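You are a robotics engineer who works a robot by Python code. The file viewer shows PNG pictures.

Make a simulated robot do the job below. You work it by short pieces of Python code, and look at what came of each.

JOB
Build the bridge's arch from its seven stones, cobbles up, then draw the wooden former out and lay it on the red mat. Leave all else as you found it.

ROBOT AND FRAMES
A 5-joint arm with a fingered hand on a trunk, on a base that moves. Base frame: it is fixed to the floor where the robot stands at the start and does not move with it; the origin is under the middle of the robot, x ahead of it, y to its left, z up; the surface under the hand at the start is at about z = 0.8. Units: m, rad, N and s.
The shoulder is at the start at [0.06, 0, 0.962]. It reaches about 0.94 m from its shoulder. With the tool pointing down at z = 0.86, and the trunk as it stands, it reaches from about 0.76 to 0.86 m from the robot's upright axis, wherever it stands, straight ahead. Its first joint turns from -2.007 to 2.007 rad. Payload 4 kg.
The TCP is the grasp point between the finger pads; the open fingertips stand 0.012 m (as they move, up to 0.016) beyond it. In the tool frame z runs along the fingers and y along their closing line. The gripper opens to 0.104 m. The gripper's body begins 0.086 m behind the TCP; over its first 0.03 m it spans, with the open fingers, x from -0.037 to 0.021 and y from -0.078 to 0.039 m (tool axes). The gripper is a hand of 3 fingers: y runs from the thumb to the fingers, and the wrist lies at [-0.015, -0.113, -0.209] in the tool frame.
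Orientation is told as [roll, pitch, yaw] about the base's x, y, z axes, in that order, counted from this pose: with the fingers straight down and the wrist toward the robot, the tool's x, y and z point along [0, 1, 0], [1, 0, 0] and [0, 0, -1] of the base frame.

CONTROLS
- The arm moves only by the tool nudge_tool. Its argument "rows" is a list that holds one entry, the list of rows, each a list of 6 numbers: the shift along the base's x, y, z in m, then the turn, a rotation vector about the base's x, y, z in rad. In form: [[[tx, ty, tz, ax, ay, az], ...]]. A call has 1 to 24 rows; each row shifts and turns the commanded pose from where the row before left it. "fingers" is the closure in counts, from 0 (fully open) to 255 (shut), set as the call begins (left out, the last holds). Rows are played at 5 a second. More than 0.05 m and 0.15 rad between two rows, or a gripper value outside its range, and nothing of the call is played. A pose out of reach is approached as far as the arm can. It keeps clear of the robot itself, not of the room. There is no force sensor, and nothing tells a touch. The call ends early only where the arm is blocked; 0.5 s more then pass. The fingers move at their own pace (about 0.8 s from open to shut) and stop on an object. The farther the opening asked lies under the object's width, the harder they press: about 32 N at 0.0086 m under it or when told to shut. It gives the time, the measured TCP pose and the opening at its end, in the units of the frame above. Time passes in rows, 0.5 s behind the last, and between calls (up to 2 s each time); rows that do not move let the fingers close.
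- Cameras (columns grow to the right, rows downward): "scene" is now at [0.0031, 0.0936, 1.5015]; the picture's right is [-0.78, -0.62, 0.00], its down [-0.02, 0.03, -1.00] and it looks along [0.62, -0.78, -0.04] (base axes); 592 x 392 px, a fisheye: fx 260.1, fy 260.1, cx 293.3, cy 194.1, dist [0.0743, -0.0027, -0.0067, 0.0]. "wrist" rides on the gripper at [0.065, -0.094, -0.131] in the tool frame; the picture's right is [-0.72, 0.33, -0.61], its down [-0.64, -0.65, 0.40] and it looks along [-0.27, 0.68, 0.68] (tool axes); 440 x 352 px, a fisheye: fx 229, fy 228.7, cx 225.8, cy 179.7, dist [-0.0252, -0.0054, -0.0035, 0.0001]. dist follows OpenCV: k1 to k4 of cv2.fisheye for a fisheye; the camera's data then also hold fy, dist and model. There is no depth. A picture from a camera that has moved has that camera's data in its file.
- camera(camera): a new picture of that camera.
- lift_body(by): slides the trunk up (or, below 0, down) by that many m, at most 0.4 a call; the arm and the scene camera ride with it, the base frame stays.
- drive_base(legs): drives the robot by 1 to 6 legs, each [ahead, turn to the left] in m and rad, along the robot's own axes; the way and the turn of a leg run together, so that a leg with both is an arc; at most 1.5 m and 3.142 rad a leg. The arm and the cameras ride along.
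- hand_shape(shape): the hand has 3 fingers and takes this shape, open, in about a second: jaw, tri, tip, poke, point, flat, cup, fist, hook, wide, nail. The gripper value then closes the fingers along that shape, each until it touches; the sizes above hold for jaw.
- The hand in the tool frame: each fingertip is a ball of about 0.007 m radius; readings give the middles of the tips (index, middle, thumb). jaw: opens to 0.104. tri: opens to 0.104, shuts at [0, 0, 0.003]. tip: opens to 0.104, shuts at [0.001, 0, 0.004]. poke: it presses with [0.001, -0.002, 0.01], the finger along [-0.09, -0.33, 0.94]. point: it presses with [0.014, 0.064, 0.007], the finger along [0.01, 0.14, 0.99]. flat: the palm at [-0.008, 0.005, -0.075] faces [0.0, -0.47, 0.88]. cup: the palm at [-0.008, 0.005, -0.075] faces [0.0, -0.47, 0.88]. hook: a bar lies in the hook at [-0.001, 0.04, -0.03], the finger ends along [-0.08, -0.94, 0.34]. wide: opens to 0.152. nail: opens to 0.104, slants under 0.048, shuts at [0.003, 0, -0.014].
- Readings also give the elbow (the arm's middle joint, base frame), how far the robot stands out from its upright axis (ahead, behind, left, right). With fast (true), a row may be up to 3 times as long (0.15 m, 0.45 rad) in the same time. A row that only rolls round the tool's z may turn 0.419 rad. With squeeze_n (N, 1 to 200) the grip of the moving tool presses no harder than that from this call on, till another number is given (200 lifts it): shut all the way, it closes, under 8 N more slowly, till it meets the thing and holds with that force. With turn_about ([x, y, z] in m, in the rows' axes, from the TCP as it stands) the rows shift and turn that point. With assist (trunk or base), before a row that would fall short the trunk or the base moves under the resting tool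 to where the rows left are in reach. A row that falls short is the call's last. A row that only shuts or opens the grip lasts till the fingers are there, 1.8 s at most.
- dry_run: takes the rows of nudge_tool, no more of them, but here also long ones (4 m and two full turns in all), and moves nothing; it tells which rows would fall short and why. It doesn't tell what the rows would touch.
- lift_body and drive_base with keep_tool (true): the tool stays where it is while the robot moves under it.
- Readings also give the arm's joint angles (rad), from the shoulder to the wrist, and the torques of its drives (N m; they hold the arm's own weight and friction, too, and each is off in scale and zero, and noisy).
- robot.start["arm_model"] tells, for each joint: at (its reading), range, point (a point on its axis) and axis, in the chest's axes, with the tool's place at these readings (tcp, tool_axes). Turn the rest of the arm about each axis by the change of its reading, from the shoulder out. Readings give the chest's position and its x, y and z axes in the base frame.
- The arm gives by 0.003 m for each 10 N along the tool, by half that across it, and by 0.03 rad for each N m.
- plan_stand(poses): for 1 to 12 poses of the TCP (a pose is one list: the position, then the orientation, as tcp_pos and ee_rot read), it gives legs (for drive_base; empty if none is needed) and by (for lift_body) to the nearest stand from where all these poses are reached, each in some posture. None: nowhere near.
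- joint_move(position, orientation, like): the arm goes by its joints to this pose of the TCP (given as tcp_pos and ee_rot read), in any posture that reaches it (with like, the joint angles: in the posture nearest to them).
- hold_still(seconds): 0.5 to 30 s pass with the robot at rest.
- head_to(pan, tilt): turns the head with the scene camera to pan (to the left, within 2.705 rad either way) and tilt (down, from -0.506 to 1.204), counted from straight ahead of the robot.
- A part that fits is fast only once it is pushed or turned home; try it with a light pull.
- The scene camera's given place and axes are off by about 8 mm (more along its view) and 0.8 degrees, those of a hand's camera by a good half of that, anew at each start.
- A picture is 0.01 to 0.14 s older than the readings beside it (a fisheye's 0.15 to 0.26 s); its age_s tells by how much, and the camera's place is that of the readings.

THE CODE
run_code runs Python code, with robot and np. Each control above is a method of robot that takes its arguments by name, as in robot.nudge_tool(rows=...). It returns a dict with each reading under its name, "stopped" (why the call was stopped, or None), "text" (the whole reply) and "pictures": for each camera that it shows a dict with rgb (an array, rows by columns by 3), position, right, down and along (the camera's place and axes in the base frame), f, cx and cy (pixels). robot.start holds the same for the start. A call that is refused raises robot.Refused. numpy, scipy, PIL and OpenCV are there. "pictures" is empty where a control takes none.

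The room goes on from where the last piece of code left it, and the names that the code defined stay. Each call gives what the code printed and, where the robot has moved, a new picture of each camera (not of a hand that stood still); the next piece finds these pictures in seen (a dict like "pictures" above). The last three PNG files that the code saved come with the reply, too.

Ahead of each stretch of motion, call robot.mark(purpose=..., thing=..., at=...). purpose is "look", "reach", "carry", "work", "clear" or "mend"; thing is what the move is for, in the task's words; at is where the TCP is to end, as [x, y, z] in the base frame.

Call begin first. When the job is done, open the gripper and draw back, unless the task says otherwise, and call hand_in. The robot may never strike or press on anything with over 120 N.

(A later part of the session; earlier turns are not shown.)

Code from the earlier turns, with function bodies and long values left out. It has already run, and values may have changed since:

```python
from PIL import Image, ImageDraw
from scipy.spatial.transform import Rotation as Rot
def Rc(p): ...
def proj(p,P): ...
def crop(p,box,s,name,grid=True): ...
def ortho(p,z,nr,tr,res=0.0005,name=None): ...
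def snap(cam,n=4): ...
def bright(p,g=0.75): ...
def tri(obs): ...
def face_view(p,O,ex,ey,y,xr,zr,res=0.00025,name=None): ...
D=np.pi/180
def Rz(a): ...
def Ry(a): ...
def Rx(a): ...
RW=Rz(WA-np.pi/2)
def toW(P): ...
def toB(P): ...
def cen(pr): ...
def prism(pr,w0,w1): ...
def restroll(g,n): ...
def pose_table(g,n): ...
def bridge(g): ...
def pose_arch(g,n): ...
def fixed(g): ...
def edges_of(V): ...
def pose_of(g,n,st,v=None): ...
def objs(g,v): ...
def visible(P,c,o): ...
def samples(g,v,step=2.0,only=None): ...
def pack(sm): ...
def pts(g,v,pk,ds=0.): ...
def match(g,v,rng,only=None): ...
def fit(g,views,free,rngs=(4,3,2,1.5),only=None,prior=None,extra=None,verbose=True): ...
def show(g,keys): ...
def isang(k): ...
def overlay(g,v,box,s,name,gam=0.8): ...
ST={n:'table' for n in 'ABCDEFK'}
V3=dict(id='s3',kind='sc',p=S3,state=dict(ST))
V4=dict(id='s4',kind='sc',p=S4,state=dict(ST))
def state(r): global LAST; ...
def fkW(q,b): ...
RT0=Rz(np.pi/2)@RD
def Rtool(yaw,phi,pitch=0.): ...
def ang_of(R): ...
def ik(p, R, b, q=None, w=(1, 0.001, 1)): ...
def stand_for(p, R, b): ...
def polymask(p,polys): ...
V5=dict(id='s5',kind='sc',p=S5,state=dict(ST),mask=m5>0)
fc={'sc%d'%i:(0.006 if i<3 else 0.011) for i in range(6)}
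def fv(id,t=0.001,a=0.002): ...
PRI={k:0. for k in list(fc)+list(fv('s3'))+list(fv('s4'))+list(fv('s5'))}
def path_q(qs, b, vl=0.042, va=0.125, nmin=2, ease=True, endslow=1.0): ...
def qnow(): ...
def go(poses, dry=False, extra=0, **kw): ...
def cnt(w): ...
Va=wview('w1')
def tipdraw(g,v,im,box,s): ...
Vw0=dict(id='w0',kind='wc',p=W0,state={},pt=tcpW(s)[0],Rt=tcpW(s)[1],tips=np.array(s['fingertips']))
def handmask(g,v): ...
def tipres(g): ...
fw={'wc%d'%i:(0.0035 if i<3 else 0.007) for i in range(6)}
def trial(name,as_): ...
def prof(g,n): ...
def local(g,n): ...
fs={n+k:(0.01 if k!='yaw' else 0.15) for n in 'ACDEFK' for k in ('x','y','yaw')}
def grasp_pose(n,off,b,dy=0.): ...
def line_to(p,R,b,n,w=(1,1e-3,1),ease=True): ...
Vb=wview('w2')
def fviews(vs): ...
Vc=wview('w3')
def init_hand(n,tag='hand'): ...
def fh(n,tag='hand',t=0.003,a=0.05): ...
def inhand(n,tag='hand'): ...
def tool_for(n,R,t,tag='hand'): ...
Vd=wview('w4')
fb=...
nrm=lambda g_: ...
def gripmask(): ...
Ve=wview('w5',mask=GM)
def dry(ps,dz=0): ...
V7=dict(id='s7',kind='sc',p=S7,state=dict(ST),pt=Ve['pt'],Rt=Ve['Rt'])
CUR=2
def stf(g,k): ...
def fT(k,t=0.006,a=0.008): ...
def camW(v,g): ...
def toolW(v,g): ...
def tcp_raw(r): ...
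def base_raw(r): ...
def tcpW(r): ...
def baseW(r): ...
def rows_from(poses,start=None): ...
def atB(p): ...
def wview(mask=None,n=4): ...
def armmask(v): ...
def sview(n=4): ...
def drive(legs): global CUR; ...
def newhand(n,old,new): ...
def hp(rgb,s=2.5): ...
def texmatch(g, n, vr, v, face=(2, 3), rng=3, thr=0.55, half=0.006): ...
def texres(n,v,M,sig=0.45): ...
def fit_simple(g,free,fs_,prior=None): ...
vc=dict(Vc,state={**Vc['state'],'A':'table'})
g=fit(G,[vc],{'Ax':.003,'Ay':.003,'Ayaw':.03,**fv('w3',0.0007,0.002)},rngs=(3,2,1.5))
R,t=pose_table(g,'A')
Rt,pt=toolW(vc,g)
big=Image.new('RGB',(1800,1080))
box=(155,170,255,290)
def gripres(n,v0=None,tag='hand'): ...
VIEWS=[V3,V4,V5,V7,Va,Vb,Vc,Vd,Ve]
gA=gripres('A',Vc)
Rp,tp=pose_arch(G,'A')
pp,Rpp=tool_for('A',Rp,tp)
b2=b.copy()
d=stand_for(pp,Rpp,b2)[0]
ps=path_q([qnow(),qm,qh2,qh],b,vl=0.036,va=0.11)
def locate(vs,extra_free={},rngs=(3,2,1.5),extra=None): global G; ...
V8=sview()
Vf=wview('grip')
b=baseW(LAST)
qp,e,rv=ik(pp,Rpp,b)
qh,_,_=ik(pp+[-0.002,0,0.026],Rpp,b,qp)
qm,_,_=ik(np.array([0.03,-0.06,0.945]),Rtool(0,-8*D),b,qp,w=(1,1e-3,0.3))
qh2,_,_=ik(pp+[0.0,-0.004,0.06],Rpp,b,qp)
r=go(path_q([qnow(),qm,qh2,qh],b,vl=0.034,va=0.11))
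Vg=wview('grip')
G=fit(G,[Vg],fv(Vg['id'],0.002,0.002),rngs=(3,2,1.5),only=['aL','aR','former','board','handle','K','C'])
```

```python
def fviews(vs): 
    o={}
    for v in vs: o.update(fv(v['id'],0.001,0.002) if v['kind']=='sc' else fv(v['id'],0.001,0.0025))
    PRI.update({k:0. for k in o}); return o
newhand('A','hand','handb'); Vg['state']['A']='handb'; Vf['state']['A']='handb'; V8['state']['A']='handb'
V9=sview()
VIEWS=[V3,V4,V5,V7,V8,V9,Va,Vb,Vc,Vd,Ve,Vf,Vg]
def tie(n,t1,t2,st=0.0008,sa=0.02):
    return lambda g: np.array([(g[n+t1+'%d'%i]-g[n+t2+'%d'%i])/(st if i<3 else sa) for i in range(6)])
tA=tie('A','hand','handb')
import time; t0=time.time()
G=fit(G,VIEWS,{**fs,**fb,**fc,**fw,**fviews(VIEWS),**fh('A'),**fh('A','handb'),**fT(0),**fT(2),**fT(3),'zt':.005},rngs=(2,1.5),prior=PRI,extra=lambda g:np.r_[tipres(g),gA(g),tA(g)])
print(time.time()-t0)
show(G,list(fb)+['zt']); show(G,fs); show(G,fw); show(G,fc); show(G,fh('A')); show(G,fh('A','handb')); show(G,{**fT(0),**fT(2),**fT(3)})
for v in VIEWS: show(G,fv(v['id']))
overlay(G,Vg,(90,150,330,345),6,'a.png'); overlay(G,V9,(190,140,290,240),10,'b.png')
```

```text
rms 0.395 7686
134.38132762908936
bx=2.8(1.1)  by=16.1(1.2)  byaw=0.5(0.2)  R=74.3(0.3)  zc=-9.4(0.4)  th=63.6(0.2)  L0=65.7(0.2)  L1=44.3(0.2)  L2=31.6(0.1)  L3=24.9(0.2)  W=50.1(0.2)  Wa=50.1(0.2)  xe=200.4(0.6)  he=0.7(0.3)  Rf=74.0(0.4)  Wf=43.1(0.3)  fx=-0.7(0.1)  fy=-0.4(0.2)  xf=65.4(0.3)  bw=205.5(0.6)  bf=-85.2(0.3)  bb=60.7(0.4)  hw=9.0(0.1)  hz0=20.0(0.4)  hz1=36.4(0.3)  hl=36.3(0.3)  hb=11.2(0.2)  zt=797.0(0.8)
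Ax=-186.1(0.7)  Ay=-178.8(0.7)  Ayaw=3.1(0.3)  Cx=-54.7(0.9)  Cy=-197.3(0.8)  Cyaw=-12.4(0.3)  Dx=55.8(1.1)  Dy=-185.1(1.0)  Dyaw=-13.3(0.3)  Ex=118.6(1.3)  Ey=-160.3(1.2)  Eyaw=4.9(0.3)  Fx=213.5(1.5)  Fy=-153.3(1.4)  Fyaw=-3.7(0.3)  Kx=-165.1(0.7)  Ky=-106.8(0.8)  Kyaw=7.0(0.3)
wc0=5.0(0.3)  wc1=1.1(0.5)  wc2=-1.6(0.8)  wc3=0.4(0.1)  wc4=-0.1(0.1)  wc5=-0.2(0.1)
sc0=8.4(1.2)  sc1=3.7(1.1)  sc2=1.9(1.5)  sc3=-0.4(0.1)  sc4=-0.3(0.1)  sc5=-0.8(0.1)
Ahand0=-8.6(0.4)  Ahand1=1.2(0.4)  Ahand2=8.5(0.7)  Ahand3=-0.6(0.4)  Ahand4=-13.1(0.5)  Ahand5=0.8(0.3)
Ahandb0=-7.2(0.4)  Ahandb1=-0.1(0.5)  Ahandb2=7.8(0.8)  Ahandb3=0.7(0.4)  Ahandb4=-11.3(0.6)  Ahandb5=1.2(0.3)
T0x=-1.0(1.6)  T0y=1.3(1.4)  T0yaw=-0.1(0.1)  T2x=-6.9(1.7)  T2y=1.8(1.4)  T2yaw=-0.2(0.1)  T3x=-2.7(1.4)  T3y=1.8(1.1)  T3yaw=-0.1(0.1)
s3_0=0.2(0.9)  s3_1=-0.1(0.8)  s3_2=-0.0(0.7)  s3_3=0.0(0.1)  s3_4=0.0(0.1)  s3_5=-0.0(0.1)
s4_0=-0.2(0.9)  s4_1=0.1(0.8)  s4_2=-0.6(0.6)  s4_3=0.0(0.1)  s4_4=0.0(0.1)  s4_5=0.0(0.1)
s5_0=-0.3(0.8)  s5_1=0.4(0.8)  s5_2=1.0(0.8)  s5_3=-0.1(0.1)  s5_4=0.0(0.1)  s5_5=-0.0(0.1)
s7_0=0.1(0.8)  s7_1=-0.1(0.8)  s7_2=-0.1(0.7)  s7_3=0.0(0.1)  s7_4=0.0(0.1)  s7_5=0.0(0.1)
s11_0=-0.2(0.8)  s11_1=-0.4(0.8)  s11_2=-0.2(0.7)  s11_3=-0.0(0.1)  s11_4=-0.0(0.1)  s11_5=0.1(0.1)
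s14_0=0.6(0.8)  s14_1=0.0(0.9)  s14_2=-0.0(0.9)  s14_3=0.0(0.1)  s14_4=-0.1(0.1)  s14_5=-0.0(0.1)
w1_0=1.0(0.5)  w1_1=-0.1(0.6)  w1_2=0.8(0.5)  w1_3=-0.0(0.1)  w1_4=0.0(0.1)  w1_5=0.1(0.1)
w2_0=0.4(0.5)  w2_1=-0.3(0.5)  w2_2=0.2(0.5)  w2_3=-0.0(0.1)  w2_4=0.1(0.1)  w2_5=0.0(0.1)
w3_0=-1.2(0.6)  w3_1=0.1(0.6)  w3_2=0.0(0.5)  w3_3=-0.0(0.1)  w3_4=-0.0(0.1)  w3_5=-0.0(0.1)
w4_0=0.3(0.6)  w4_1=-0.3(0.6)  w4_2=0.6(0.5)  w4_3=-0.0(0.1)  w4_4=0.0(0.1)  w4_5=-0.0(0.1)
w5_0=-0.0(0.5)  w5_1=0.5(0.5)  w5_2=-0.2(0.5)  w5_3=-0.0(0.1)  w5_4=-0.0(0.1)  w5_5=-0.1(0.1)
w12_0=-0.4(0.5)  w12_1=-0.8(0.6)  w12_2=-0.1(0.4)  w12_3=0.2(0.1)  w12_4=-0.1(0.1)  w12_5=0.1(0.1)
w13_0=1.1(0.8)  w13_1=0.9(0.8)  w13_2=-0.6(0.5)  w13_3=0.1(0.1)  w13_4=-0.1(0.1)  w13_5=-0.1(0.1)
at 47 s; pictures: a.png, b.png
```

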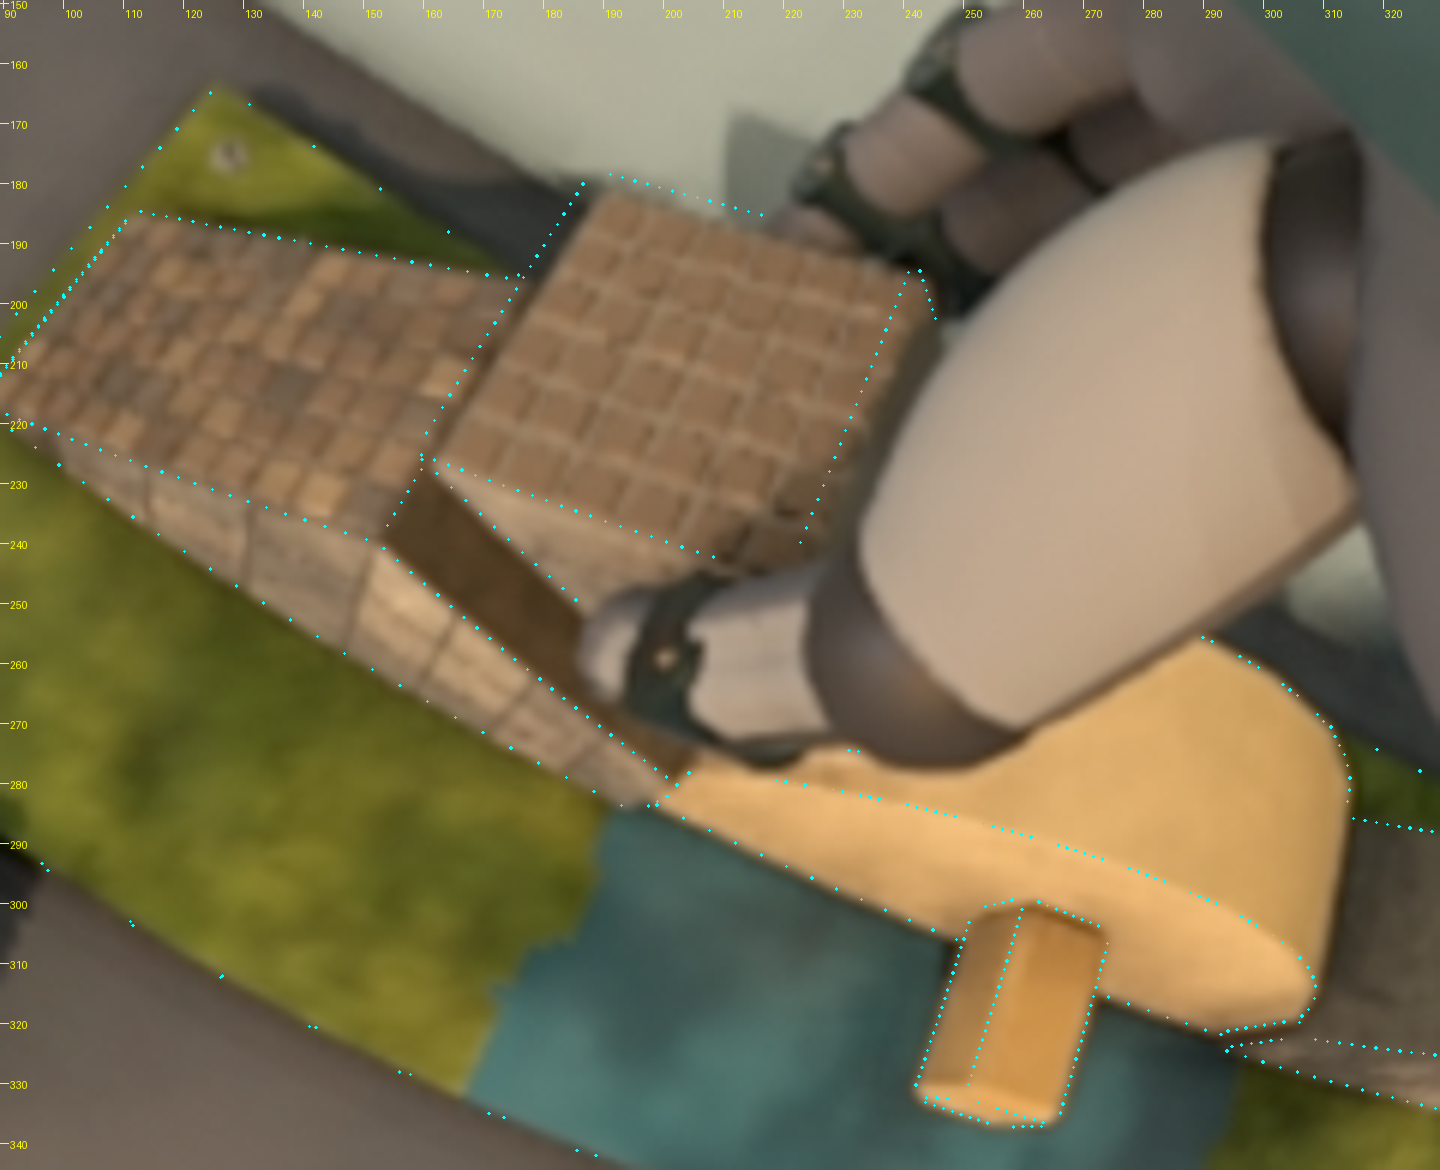

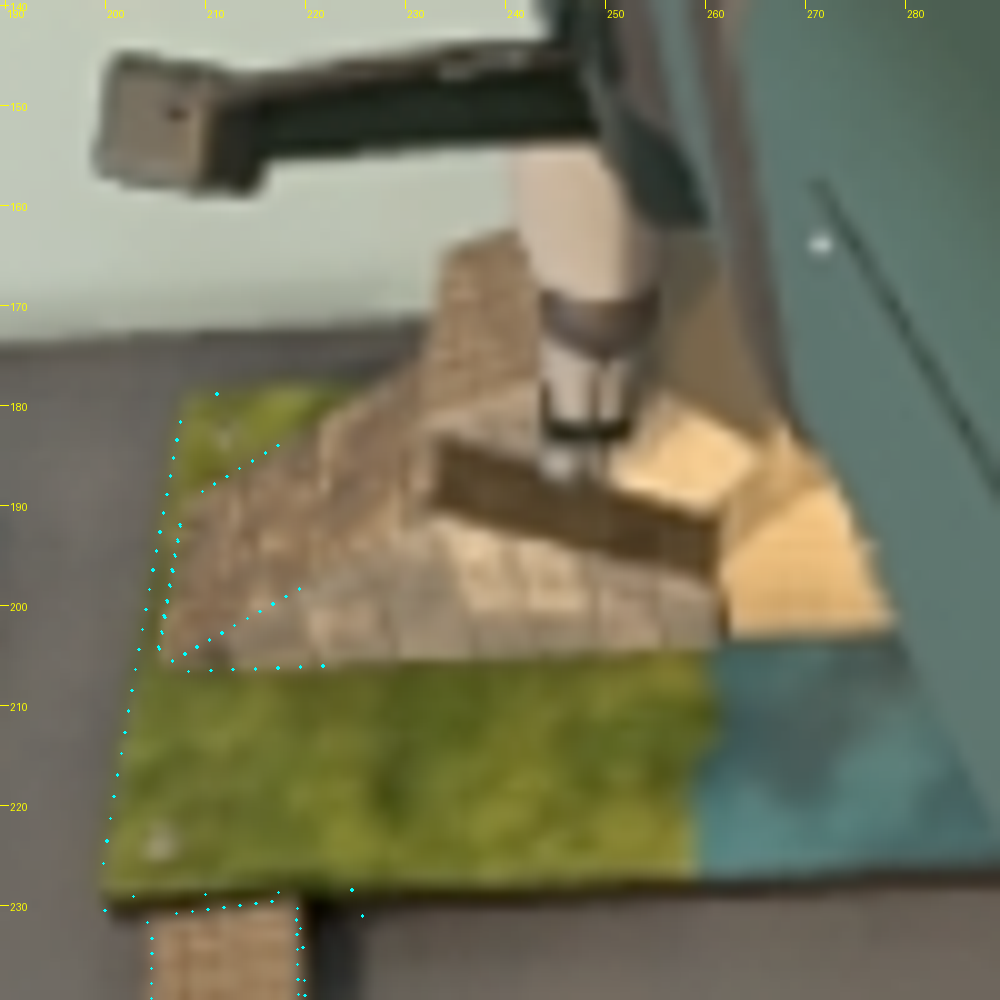

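```python
def cornres(n,v,obs,sig=0.5):
    # obs: {vertex index: (u,v)}; 0-3 front: inner-low, inner-up, outer-up, outer-low; 4-7 back
    ii=list(obs); U=np.array([obs[i] for i in ii])
    def f(g):
        R,t=pose_of(g,n,v['state'][n],v); return ((proj(camW(v,g),local(g,n)[ii]@R.T+t)-U)/sig).ravel()
    return f
V9['mask']=polymask(V9['p'],[[(196,140),(240,138),(245,100),(300,95),(400,190),(591,300),(591,391),(330,391),(285,218),(268,184),(262,175),(256,165),(255,176),(252.5,188),(243,188),(242,165),(239,156),(216,161),(196,160)]])
for i in range(6): G['Ahandb%d'%i]=G['Ahand%d'%i]
cA=cornres('A',Vg,{7:(189.3,181.0),3:(161.7,227.8),6:(243,194.3)}); gB=gripres('A',None,'handb')
G=fit_simple(G,fh('A','handb',0.0015,0.02),[cA,gB]); show(G,fh('A','handb'))
G=fit(G,[Vg,V9],{**fh('A','handb',0.001,0.02),**fviews([Vg,V9])},rngs=(1.2,1.2),prior=PRI,extra=lambda g:np.r_[cA(g),gB(g)]); show(G,fh('A','handb')); show(G,fviews([Vg,V9]))
def rel(n,v,g=None):
    g=g or G; R,t=pose_of(g,n,v['state'][n],v); Ra,ta=pose_of(g,n,'arch'); Rn,tn=pose_arch(g,n); Rb=bridge(g)[0]
    print(n,'off seat mm',(Rb.T@(t-tn)*1000).round(1),'deg',(Rb.T@Rot.from_matrix(R@Rn.T).as_rotvec()/D).round(1))
rel('A',Vg); rel('A',V9)
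big=Image.new('RGB',(1800,1000))
big.paste(overlay(G,Vg,(140,170,250,295),8,'a.png'),(0,0)); big.paste(overlay(G,V9,(215,150,285,215),13,'b.png'),(890,0)); big.save('a.png'); import os; os.remove('b.png')
```

```text
rms 0.47 13
Ahandb0=-10.2(0.3)  Ahandb1=0.3(0.4)  Ahandb2=8.9(0.7)  Ahandb3=-0.7(0.9)  Ahandb4=-12.5(0.8)  Ahandb5=1.4(0.5)
rms 0.355 947
Ahandb0=-10.3(0.1)  Ahandb1=0.3(0.3)  Ahandb2=9.0(0.5)  Ahandb3=-0.8(0.6)  Ahandb4=-12.5(0.6)  Ahandb5=1.3(0.3)
w13_0=1.0(0.3)  w13_1=0.9(0.3)  w13_2=-0.6(0.2)  w13_3=0.1(0.1)  w13_4=-0.1(0.1)  w13_5=-0.1(0.0)  s14_0=0.6(0.7)  s14_1=-0.1(0.7)  s14_2=-0.2(0.7)  s14_3=0.0(0.1)  s14_4=-0.1(0.1)  s14_5=-0.0(0.1)
A off seat mm [ 1.8  2.4 24.1] deg [0.1 1.3 0.5]
A off seat mm [ 0.4  1.4 24.5] deg [-0.   1.3  0.6]
at 47 s; pictures: a.png
```

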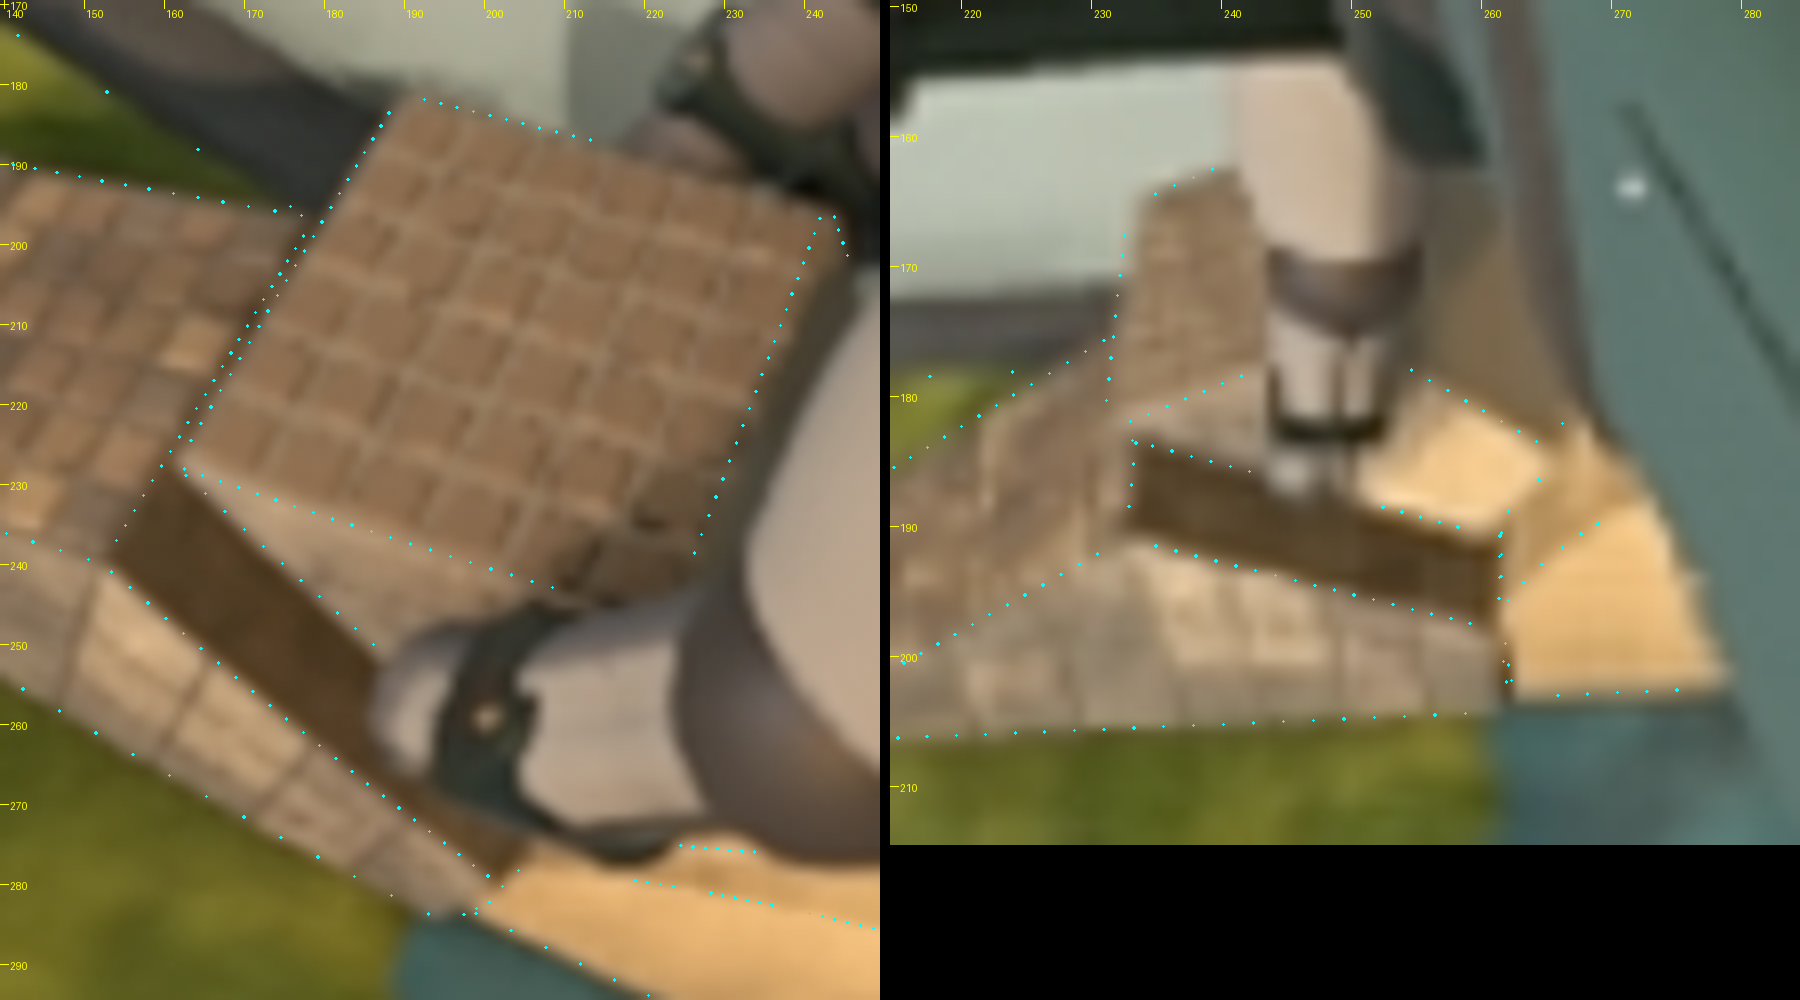

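```python
def seat_move(n,v,off,nrows,gain_rot=1.0,w=(1,0.15,1),target=None,**kw):
    # bring the held stone to its seat plus off (bridge axes), judged from view v
    Rt,pt=toolW(v,G); Rn,tn=target or pose_of(G,n,'arch'); Rb=bridge(G)[0]; o,Rh=inhand(n,v['state'][n])
    p0,R0=tcpW(LAST); b=baseW(LAST); pq,Rq=fkW(qnow(),b)
    Rdes=Rn@Rh.T; dR=Rot.from_rotvec(Rot.from_matrix(Rdes@Rt.T).as_rotvec()*gain_rot).as_matrix()
    Rg=dR@R0; pg=p0+(tn+Rb@np.array(off)-Rdes@o-pt)
    for _ in range(2):
        q,e,rv=ik(pg,Rg,b,qnow(),w); Ra=fkW(q,b)[1]
        pg=p0+(tn+Rb@np.array(off)-(Ra@R0.T@Rt)@o-pt)
    print('move',((pg-p0)*1000).round(1),'left over deg',(rv/D).round(1))
    return go(line_to(pg,Ra,b,nrows,w=w),**kw)
robot.mark(purpose="carry", thing="left springer stone", at=atB(pp))
r=seat_move('A',Vg,[-0.0003,0.0003,0.003],4)
Vh=wview('grip'); V10=sview(); V10['mask']=V9['mask']
G=fit(G,[Vh,V10],fviews([Vh,V10]),rngs=(2,1.5,1.2),prior=PRI,only=['aL','aR','former','board','handle','K','C']); show(G,fviews([Vh,V10]))
rel('A',Vh)
big=Image.new('RGB',(1800,1000))
big.paste(overlay(G,Vh,(140,170,250,295),8,'a.png'),(0,0)); big.paste(crop(bright(Vh['p']),(140,170,250,295),8,'a.png'),(890,0)); big.save('a.png'); crop(bright(V10['p']),(215,150,285,215),13,'b.png')
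```

```text
move [ -1.9  -2.  -21. ] left over deg [ 0.   1.9 -0. ]
n=4 max 0.007 0.004 tcp [-90.8  15.3 871.7] ang [ -0.7 -14.4   0.5] err [ 0.8  0.9 -0.3] [-0.  -0.1 -0.1] open 0.0429 q [-1.669  0.358  1.52   0.569  0.4  ] chest 0.8372
rms 0.351 742
w15_0=1.5(0.3)  w15_1=-0.3(0.3)  w15_2=1.4(0.2)  w15_3=0.0(0.1)  w15_4=-0.2(0.1)  w15_5=-0.1(0.0)  s16_0=0.7(0.7)  s16_1=-0.3(0.7)  s16_2=0.2(0.8)  s16_3=0.0(0.1)  s16_4=-0.1(0.1)  s16_5=-0.1(0.1)
A off seat mm [ 1.3 -0.1  4.8] deg [-0.   1.7 -0.1]
at 48 s; pictures: scene, wrist, a.png, b.png
```

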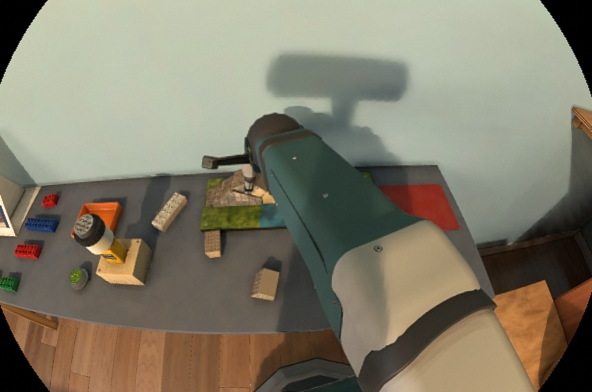

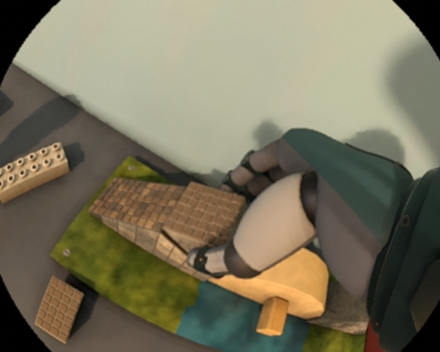

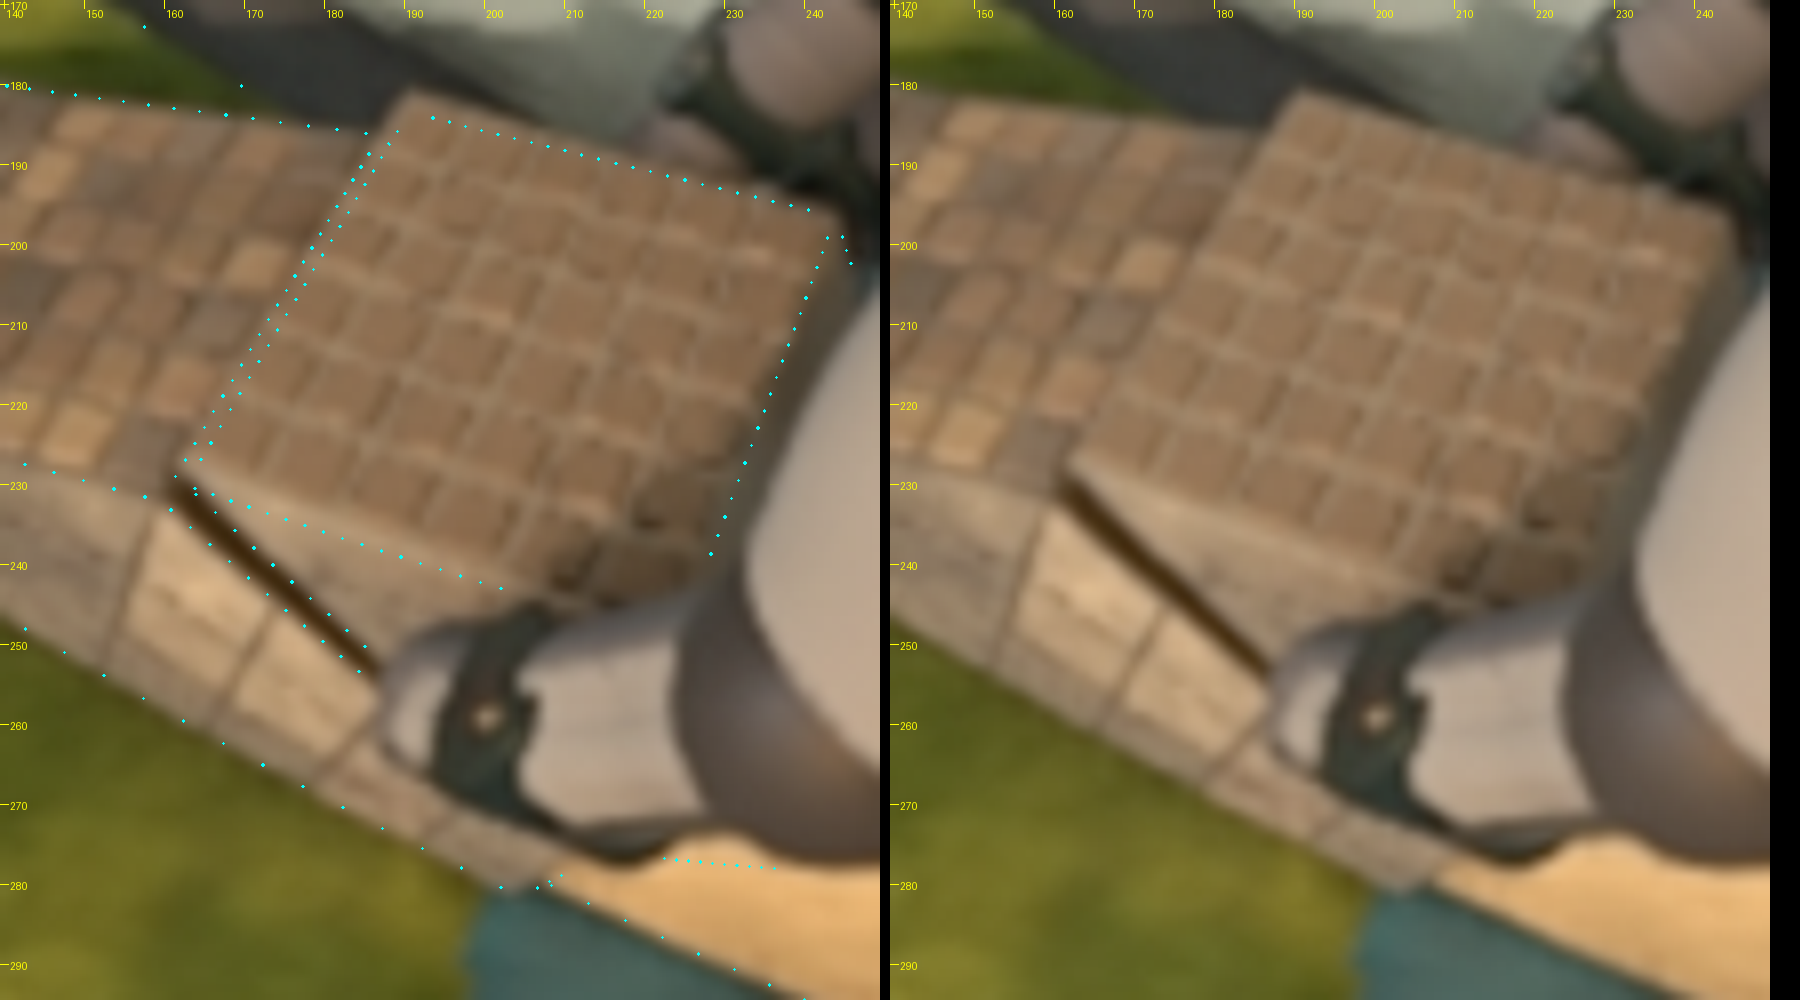

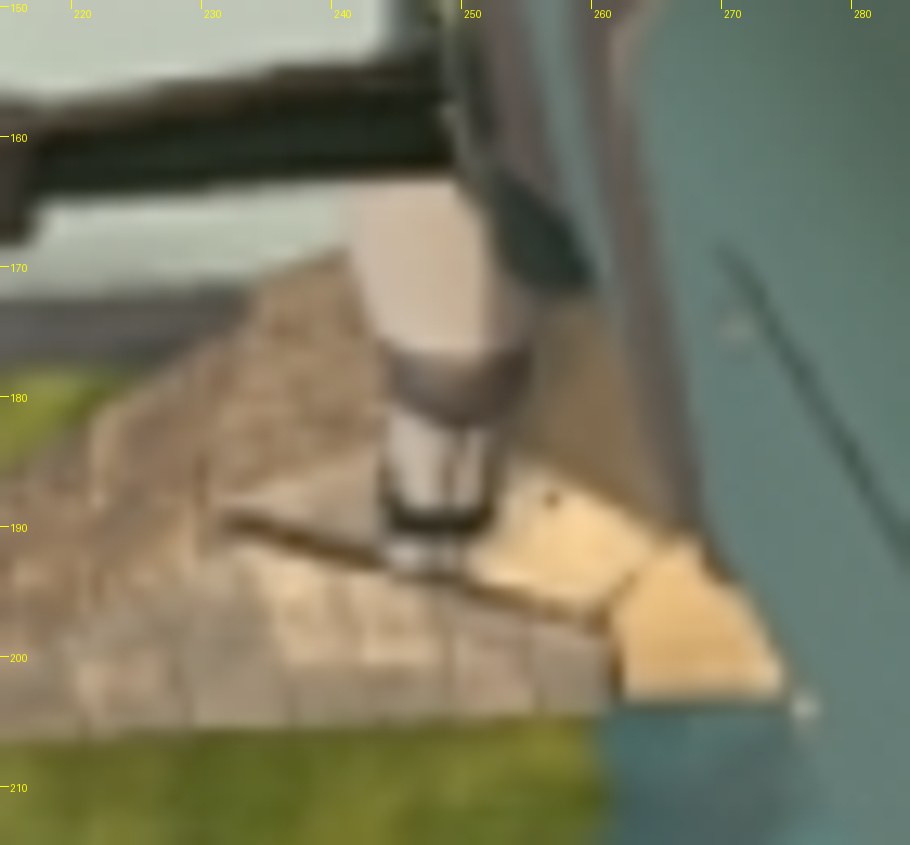

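```python
rc=robot.camera(camera='wrist'); print(rc.keys()); print(rc['text'])
for v in (Va,Vb,Vc,Vd,Ve,Vf,Vg,Vh):
    print(v['id'],(v['Rt'].T@(toW(v['p']['position'])-v['pt'])*1000).round(1),(v['Rt'].T@RW.T@Rc(v['p']))[:,2].round(4))
print(LAST['tcp_pos'])
```

```text
dict_keys(['stopped', 'text', 'taken', 'pictures'])
taken
w1 [  64.9  -94.  -130.5] [-0.2682  0.6848  0.6775]
w2 [  65.4  -93.1 -131. ] [-0.2679  0.6847  0.6779]
w3 [  63.6  -93.9 -128.5] [-0.2682  0.6842  0.6781]
w4 [  65.7  -92.7 -129.7] [-0.2685  0.6843  0.6782]
w5 [  65.1  -94.2 -130.2] [-0.2689  0.6833  0.6788]
w12 [  66.6  -93.4 -129.2] [-0.2703  0.6831  0.6785]
w13 [  63.4  -94.7 -129.6] [-0.2685  0.6825  0.6798]
w15 [  65.   -94.4 -130.1] [-0.2663  0.6842  0.6788]
[0.5563, -0.8279, 0.8717]
at 48 s; pictures: none, as the robot has not moved
```

```python
WV=[Va,Vb,Vc,Vd,Ve,Vf,Vg,Vh]
CMp=np.mean([v['Rt'].T@(toW(v['p']['position'])-v['pt']) for v in WV],0)
CMR=Rot.from_matrix([v['Rt'].T@RW.T@Rc(v['p']) for v in WV]).mean().as_matrix(); print(CMp,CMR.round(3))
def retie(v):
    U,_,Vt=np.linalg.svd(RW.T@Rc(v['p'])); v['Rt']=U@Vt@CMR.T; v['pt']=toW(v['p']['position'])-v['Rt']@CMp
for v in WV+[Vw0]: retie(v)
_wview=wview
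def wview(mask=None,n=4):
    v=_wview(mask,n); retie(v)
    if mask!='grip': v['mask']=handmask(G,v)
    return v
G=fit_simple(G,fw,[tipres],prior=G) if False else G
print((tipres(G)*0.8).round(1))
G=fit_simple(G,fh('A','handb',0.0015,0.02),[cA,gB]); show(G,fh('A','handb'))
G=fit(G,[Vg,Vh],{**fh('A','handb',0.001,0.02),**fviews([Vg,Vh])},rngs=(1.2,1.2),prior=PRI,extra=lambda g:np.r_[cA(g),gB(g)]); show(G,fh('A','handb'))
rel('A',Vg); rel('A',Vh)
overlay(G,Vh,(140,170,250,295),8,'a.png')
```

```text
[ 0.06494494 -0.09380622 -0.12983613] [[-0.719 -0.641 -0.268]
 [ 0.326 -0.652  0.684]
 [-0.613  0.404  0.678]]
[ 0.7 -0.4  0.3  1.2  2.3 -1.3  0.1  0.2 -0.3 -0.4  1.  -0.8]
rms 0.54 13
Ahandb0=-8.5(0.3)  Ahandb1=0.8(0.4)  Ahandb2=7.9(0.7)  Ahandb3=-1.2(0.8)  Ahandb4=-12.0(0.8)  Ahandb5=1.4(0.5)
rms 0.361 1271
Ahandb0=-8.5(0.1)  Ahandb1=0.5(0.3)  Ahandb2=7.6(0.4)  Ahandb3=-1.5(0.5)  Ahandb4=-12.2(0.6)  Ahandb5=1.2(0.3)
A off seat mm [ 1.8  1.4 25.1] deg [-0.8  1.6  0.5]
A off seat mm [-0.3 -0.3  6.7] deg [-0.7  2.1  0. ]
at 48 s; pictures: a.png
```

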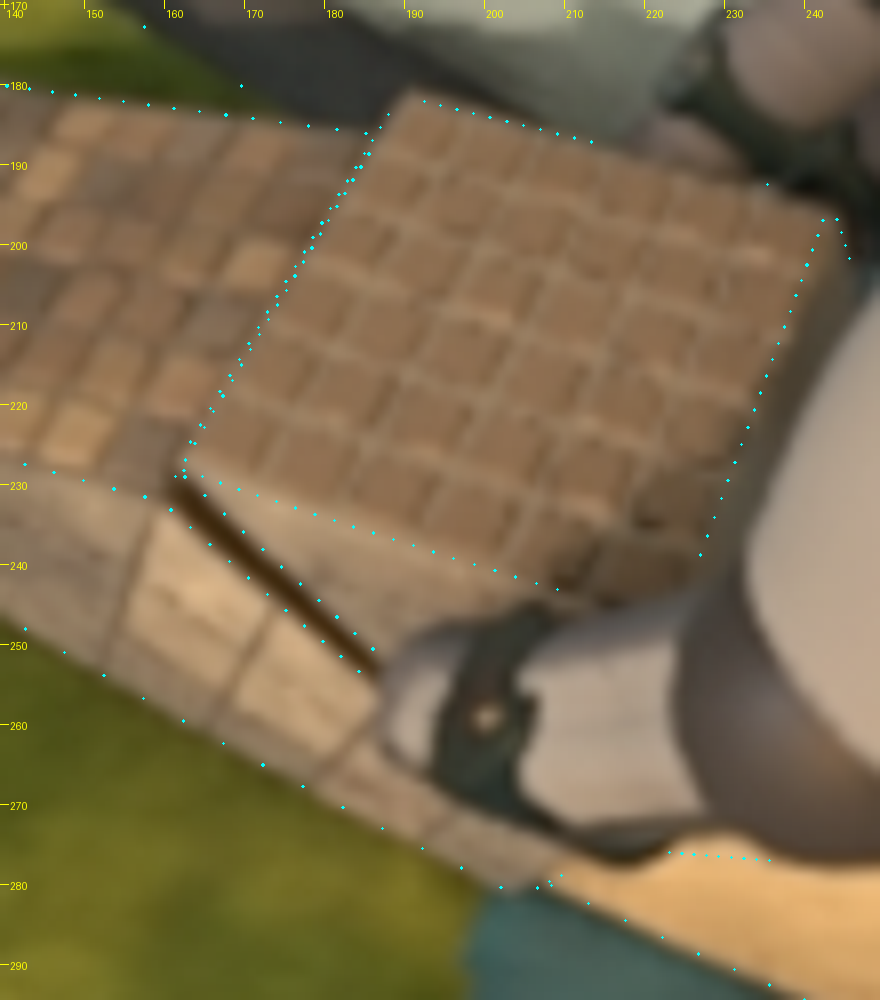

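```python
def nudge(d,n=2,**kw):
    b=baseW(LAST); p0,R0=tcpW(LAST); return go(line_to(p0+np.array(d),R0,b,n,w=(1,0.15,1)),**kw)
robot.mark(purpose="carry", thing="left springer stone", at=atB(tcpW(LAST)[0]+[0,0,-0.006]))
r=nudge([0.0003,0,-0.0058],3); print(r['joint torques'])
Vi=wview('grip'); V11=sview(); V11['mask']=V9['mask']
big=Image.new('RGB',(1800,1000))
big.paste(crop(bright(Vi['p']),(140,170,250,295),8,'a.png'),(0,0)); big.paste(crop(bright(V11['p']),(215,150,285,215),13,'a.png'),(890,0)); big.save('a.png')
```

```text
n=3 max 0.003 0.001 tcp [-90.4  14.5 868.2] ang [ -0.7 -14.4   0.5] err [ 0.  -0.7  2.3] [-0. -0. -0.] open 0.0431 q [-1.667  0.358  1.532  0.557  0.398] chest 0.8373
[-0.06, -18.46, -0.37, -7.53, 0.04, -0.42, -0.04]
at 49 s; pictures: scene, wrist, a.png
```

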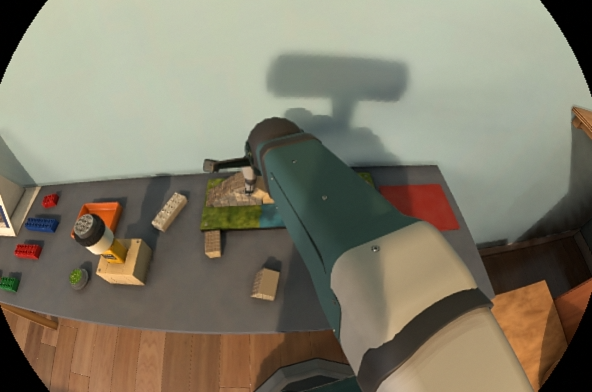

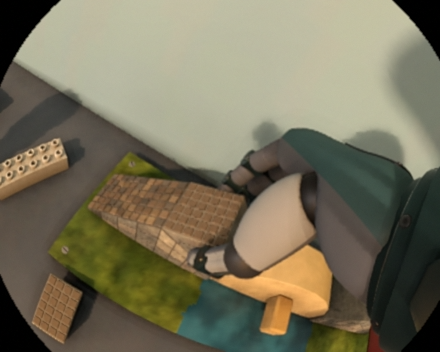

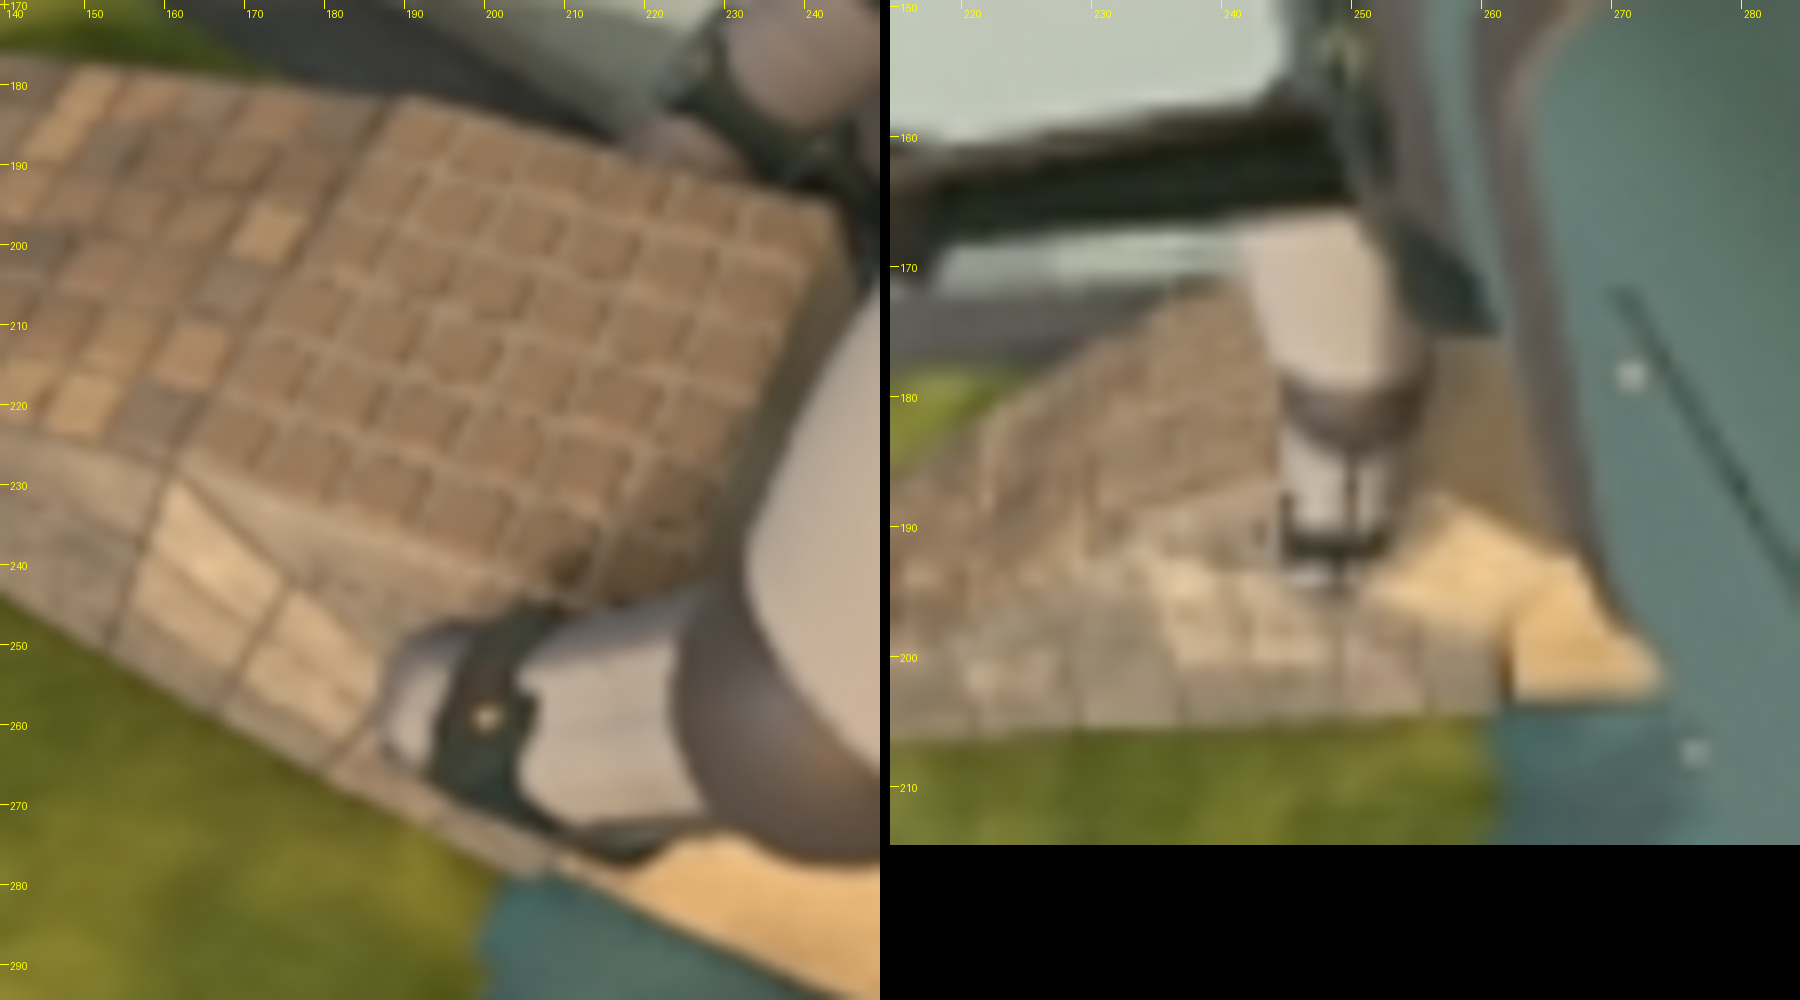

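```python
b=baseW(LAST); p0,R0=fkW(qnow(),b)
qg,(Pg,Rg)=grasp_pose('F',(0.002,0.019),b); print(Pg,ang_of(Rg)/D)
q1,_,_=ik(p0-R0[:,2]*0.02,R0,b,qnow()); q2,_,_=ik(p0-R0[:,2]*0.05,R0,b,q1)
q3,_,_=ik(np.array([0.06,-0.06,0.935]),Rtool(0,-5*D),b,q2,w=(1,1e-3,0.3))
q4,_,_=ik(Pg-Rg[:,2]*0.075,Rg,b,qg); q5,_,_=ik(Pg-Rg[:,2]*0.045,Rg,b,qg)
robot.mark(purpose="clear", thing="left springer stone", at=atB(p0-R0[:,2]*0.05))
r=state(robot.nudge_tool(rows=[[[0.]*6]],fingers=cnt(0.064))); print(r['opening'])
r=go(line_to(p0-R0[:,2]*0.04,R0,b,3,ease=False))
ST['A']='arch'
Vj=wview()
robot.mark(purpose="reach", thing="right springer stone", at=atB(Pg))
r=go(path_q([qnow(),q3,q4,q5],b,vl=0.04,va=0.12))
Vk=wview(); V12=sview()
def fa(n,t=0.002,a=0.03): 
    o={n+'a%d'%i:(t if i<3 else a) for i in range(6)}; PRI.update({k:0. for k in o}); return o
def seated(n,below=None):
    # the lower joint lies on its bed
    def f(g):
        R,t=pose_of(g,n,'arch'); V=local(g,n)@R.T+t
        if below is None:
            Rn,tn=pose_arch(g,n); U=(local(g,n)@Rn.T+tn)[[0,3,4,7]]
        else:
            Rn,tn=pose_of(g,below,'arch'); U=(local(g,below)@Rn.T+tn)[[1,2,5,6]]
        nr=np.cross(U[1]-U[0],U[2]-U[0]); nr/=np.linalg.norm(nr)
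        return (V[[0,3,4,7]]-U[0])@nr/0.0002
    return f
G=fit(G,[Vj,Vk,V12],{**fviews([Vj,Vk,V12]),**fa('A'),'fx':0.001,'Fx':.002,'Fy':.002,'Fyaw':.01},rngs=(3,2,1.5),prior=PRI,extra=seated('A')); show(G,list(fa('A'))+['fx','Fx','Fy','Fyaw']); show(G,fviews([Vj,Vk]))
overlay(G,Vj,(100,170,330,345),6,'a.png'); overlay(G,Vk,(20,20,300,330),4,'b.png')
```

```text
[ 0.21552129 -0.15338217  0.81597516] [-3.70422502e+00  7.08741929e+00 -3.51016648e-06]
0.0658
n=3 max 0.014 0.005 tcp [-79.6  14.  908. ] ang [ -0.8 -13.8   0.5] err [1.  0.8 0.8] [ 0.   0.1 -0.2] open 0.0655 q [-1.653  0.332  1.454  0.663  0.382] chest 0.8372
n=11 max 0.039 0.044 tcp [ 210.3 -153.3  857.6] ang [-3.6  6.8  0.1] err [ 0.3 -0.3 -3. ] [ 0.  -0.2  0.1] open 0.0655 q [-1.15  -0.157  2.147  0.496 -0.194] chest 0.8372
rms 0.416 2015
Aa0=0.4(0.2)  Aa1=-0.7(0.2)  Aa2=-0.2(0.1)  Aa3=-0.8(0.2)  Aa4=0.1(0.2)  Aa5=-1.5(0.3)  fx=-0.4(0.2)  Fx=213.4(0.2)  Fy=-153.2(0.2)  Fyaw=-3.7(0.3)
w19_0=0.3(0.3)  w19_1=-1.4(0.4)  w19_2=-3.8(0.2)  w19_3=-0.1(0.1)  w19_4=-0.1(0.1)  w19_5=0.1(0.0)  w20_0=1.6(0.2)  w20_1=1.0(0.2)  w20_2=-0.9(0.3)  w20_3=-0.0(0.1)  w20_4=-0.2(0.1)  w20_5=-0.2(0.0)
at 54 s; pictures: scene, wrist, a.png, b.png
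```

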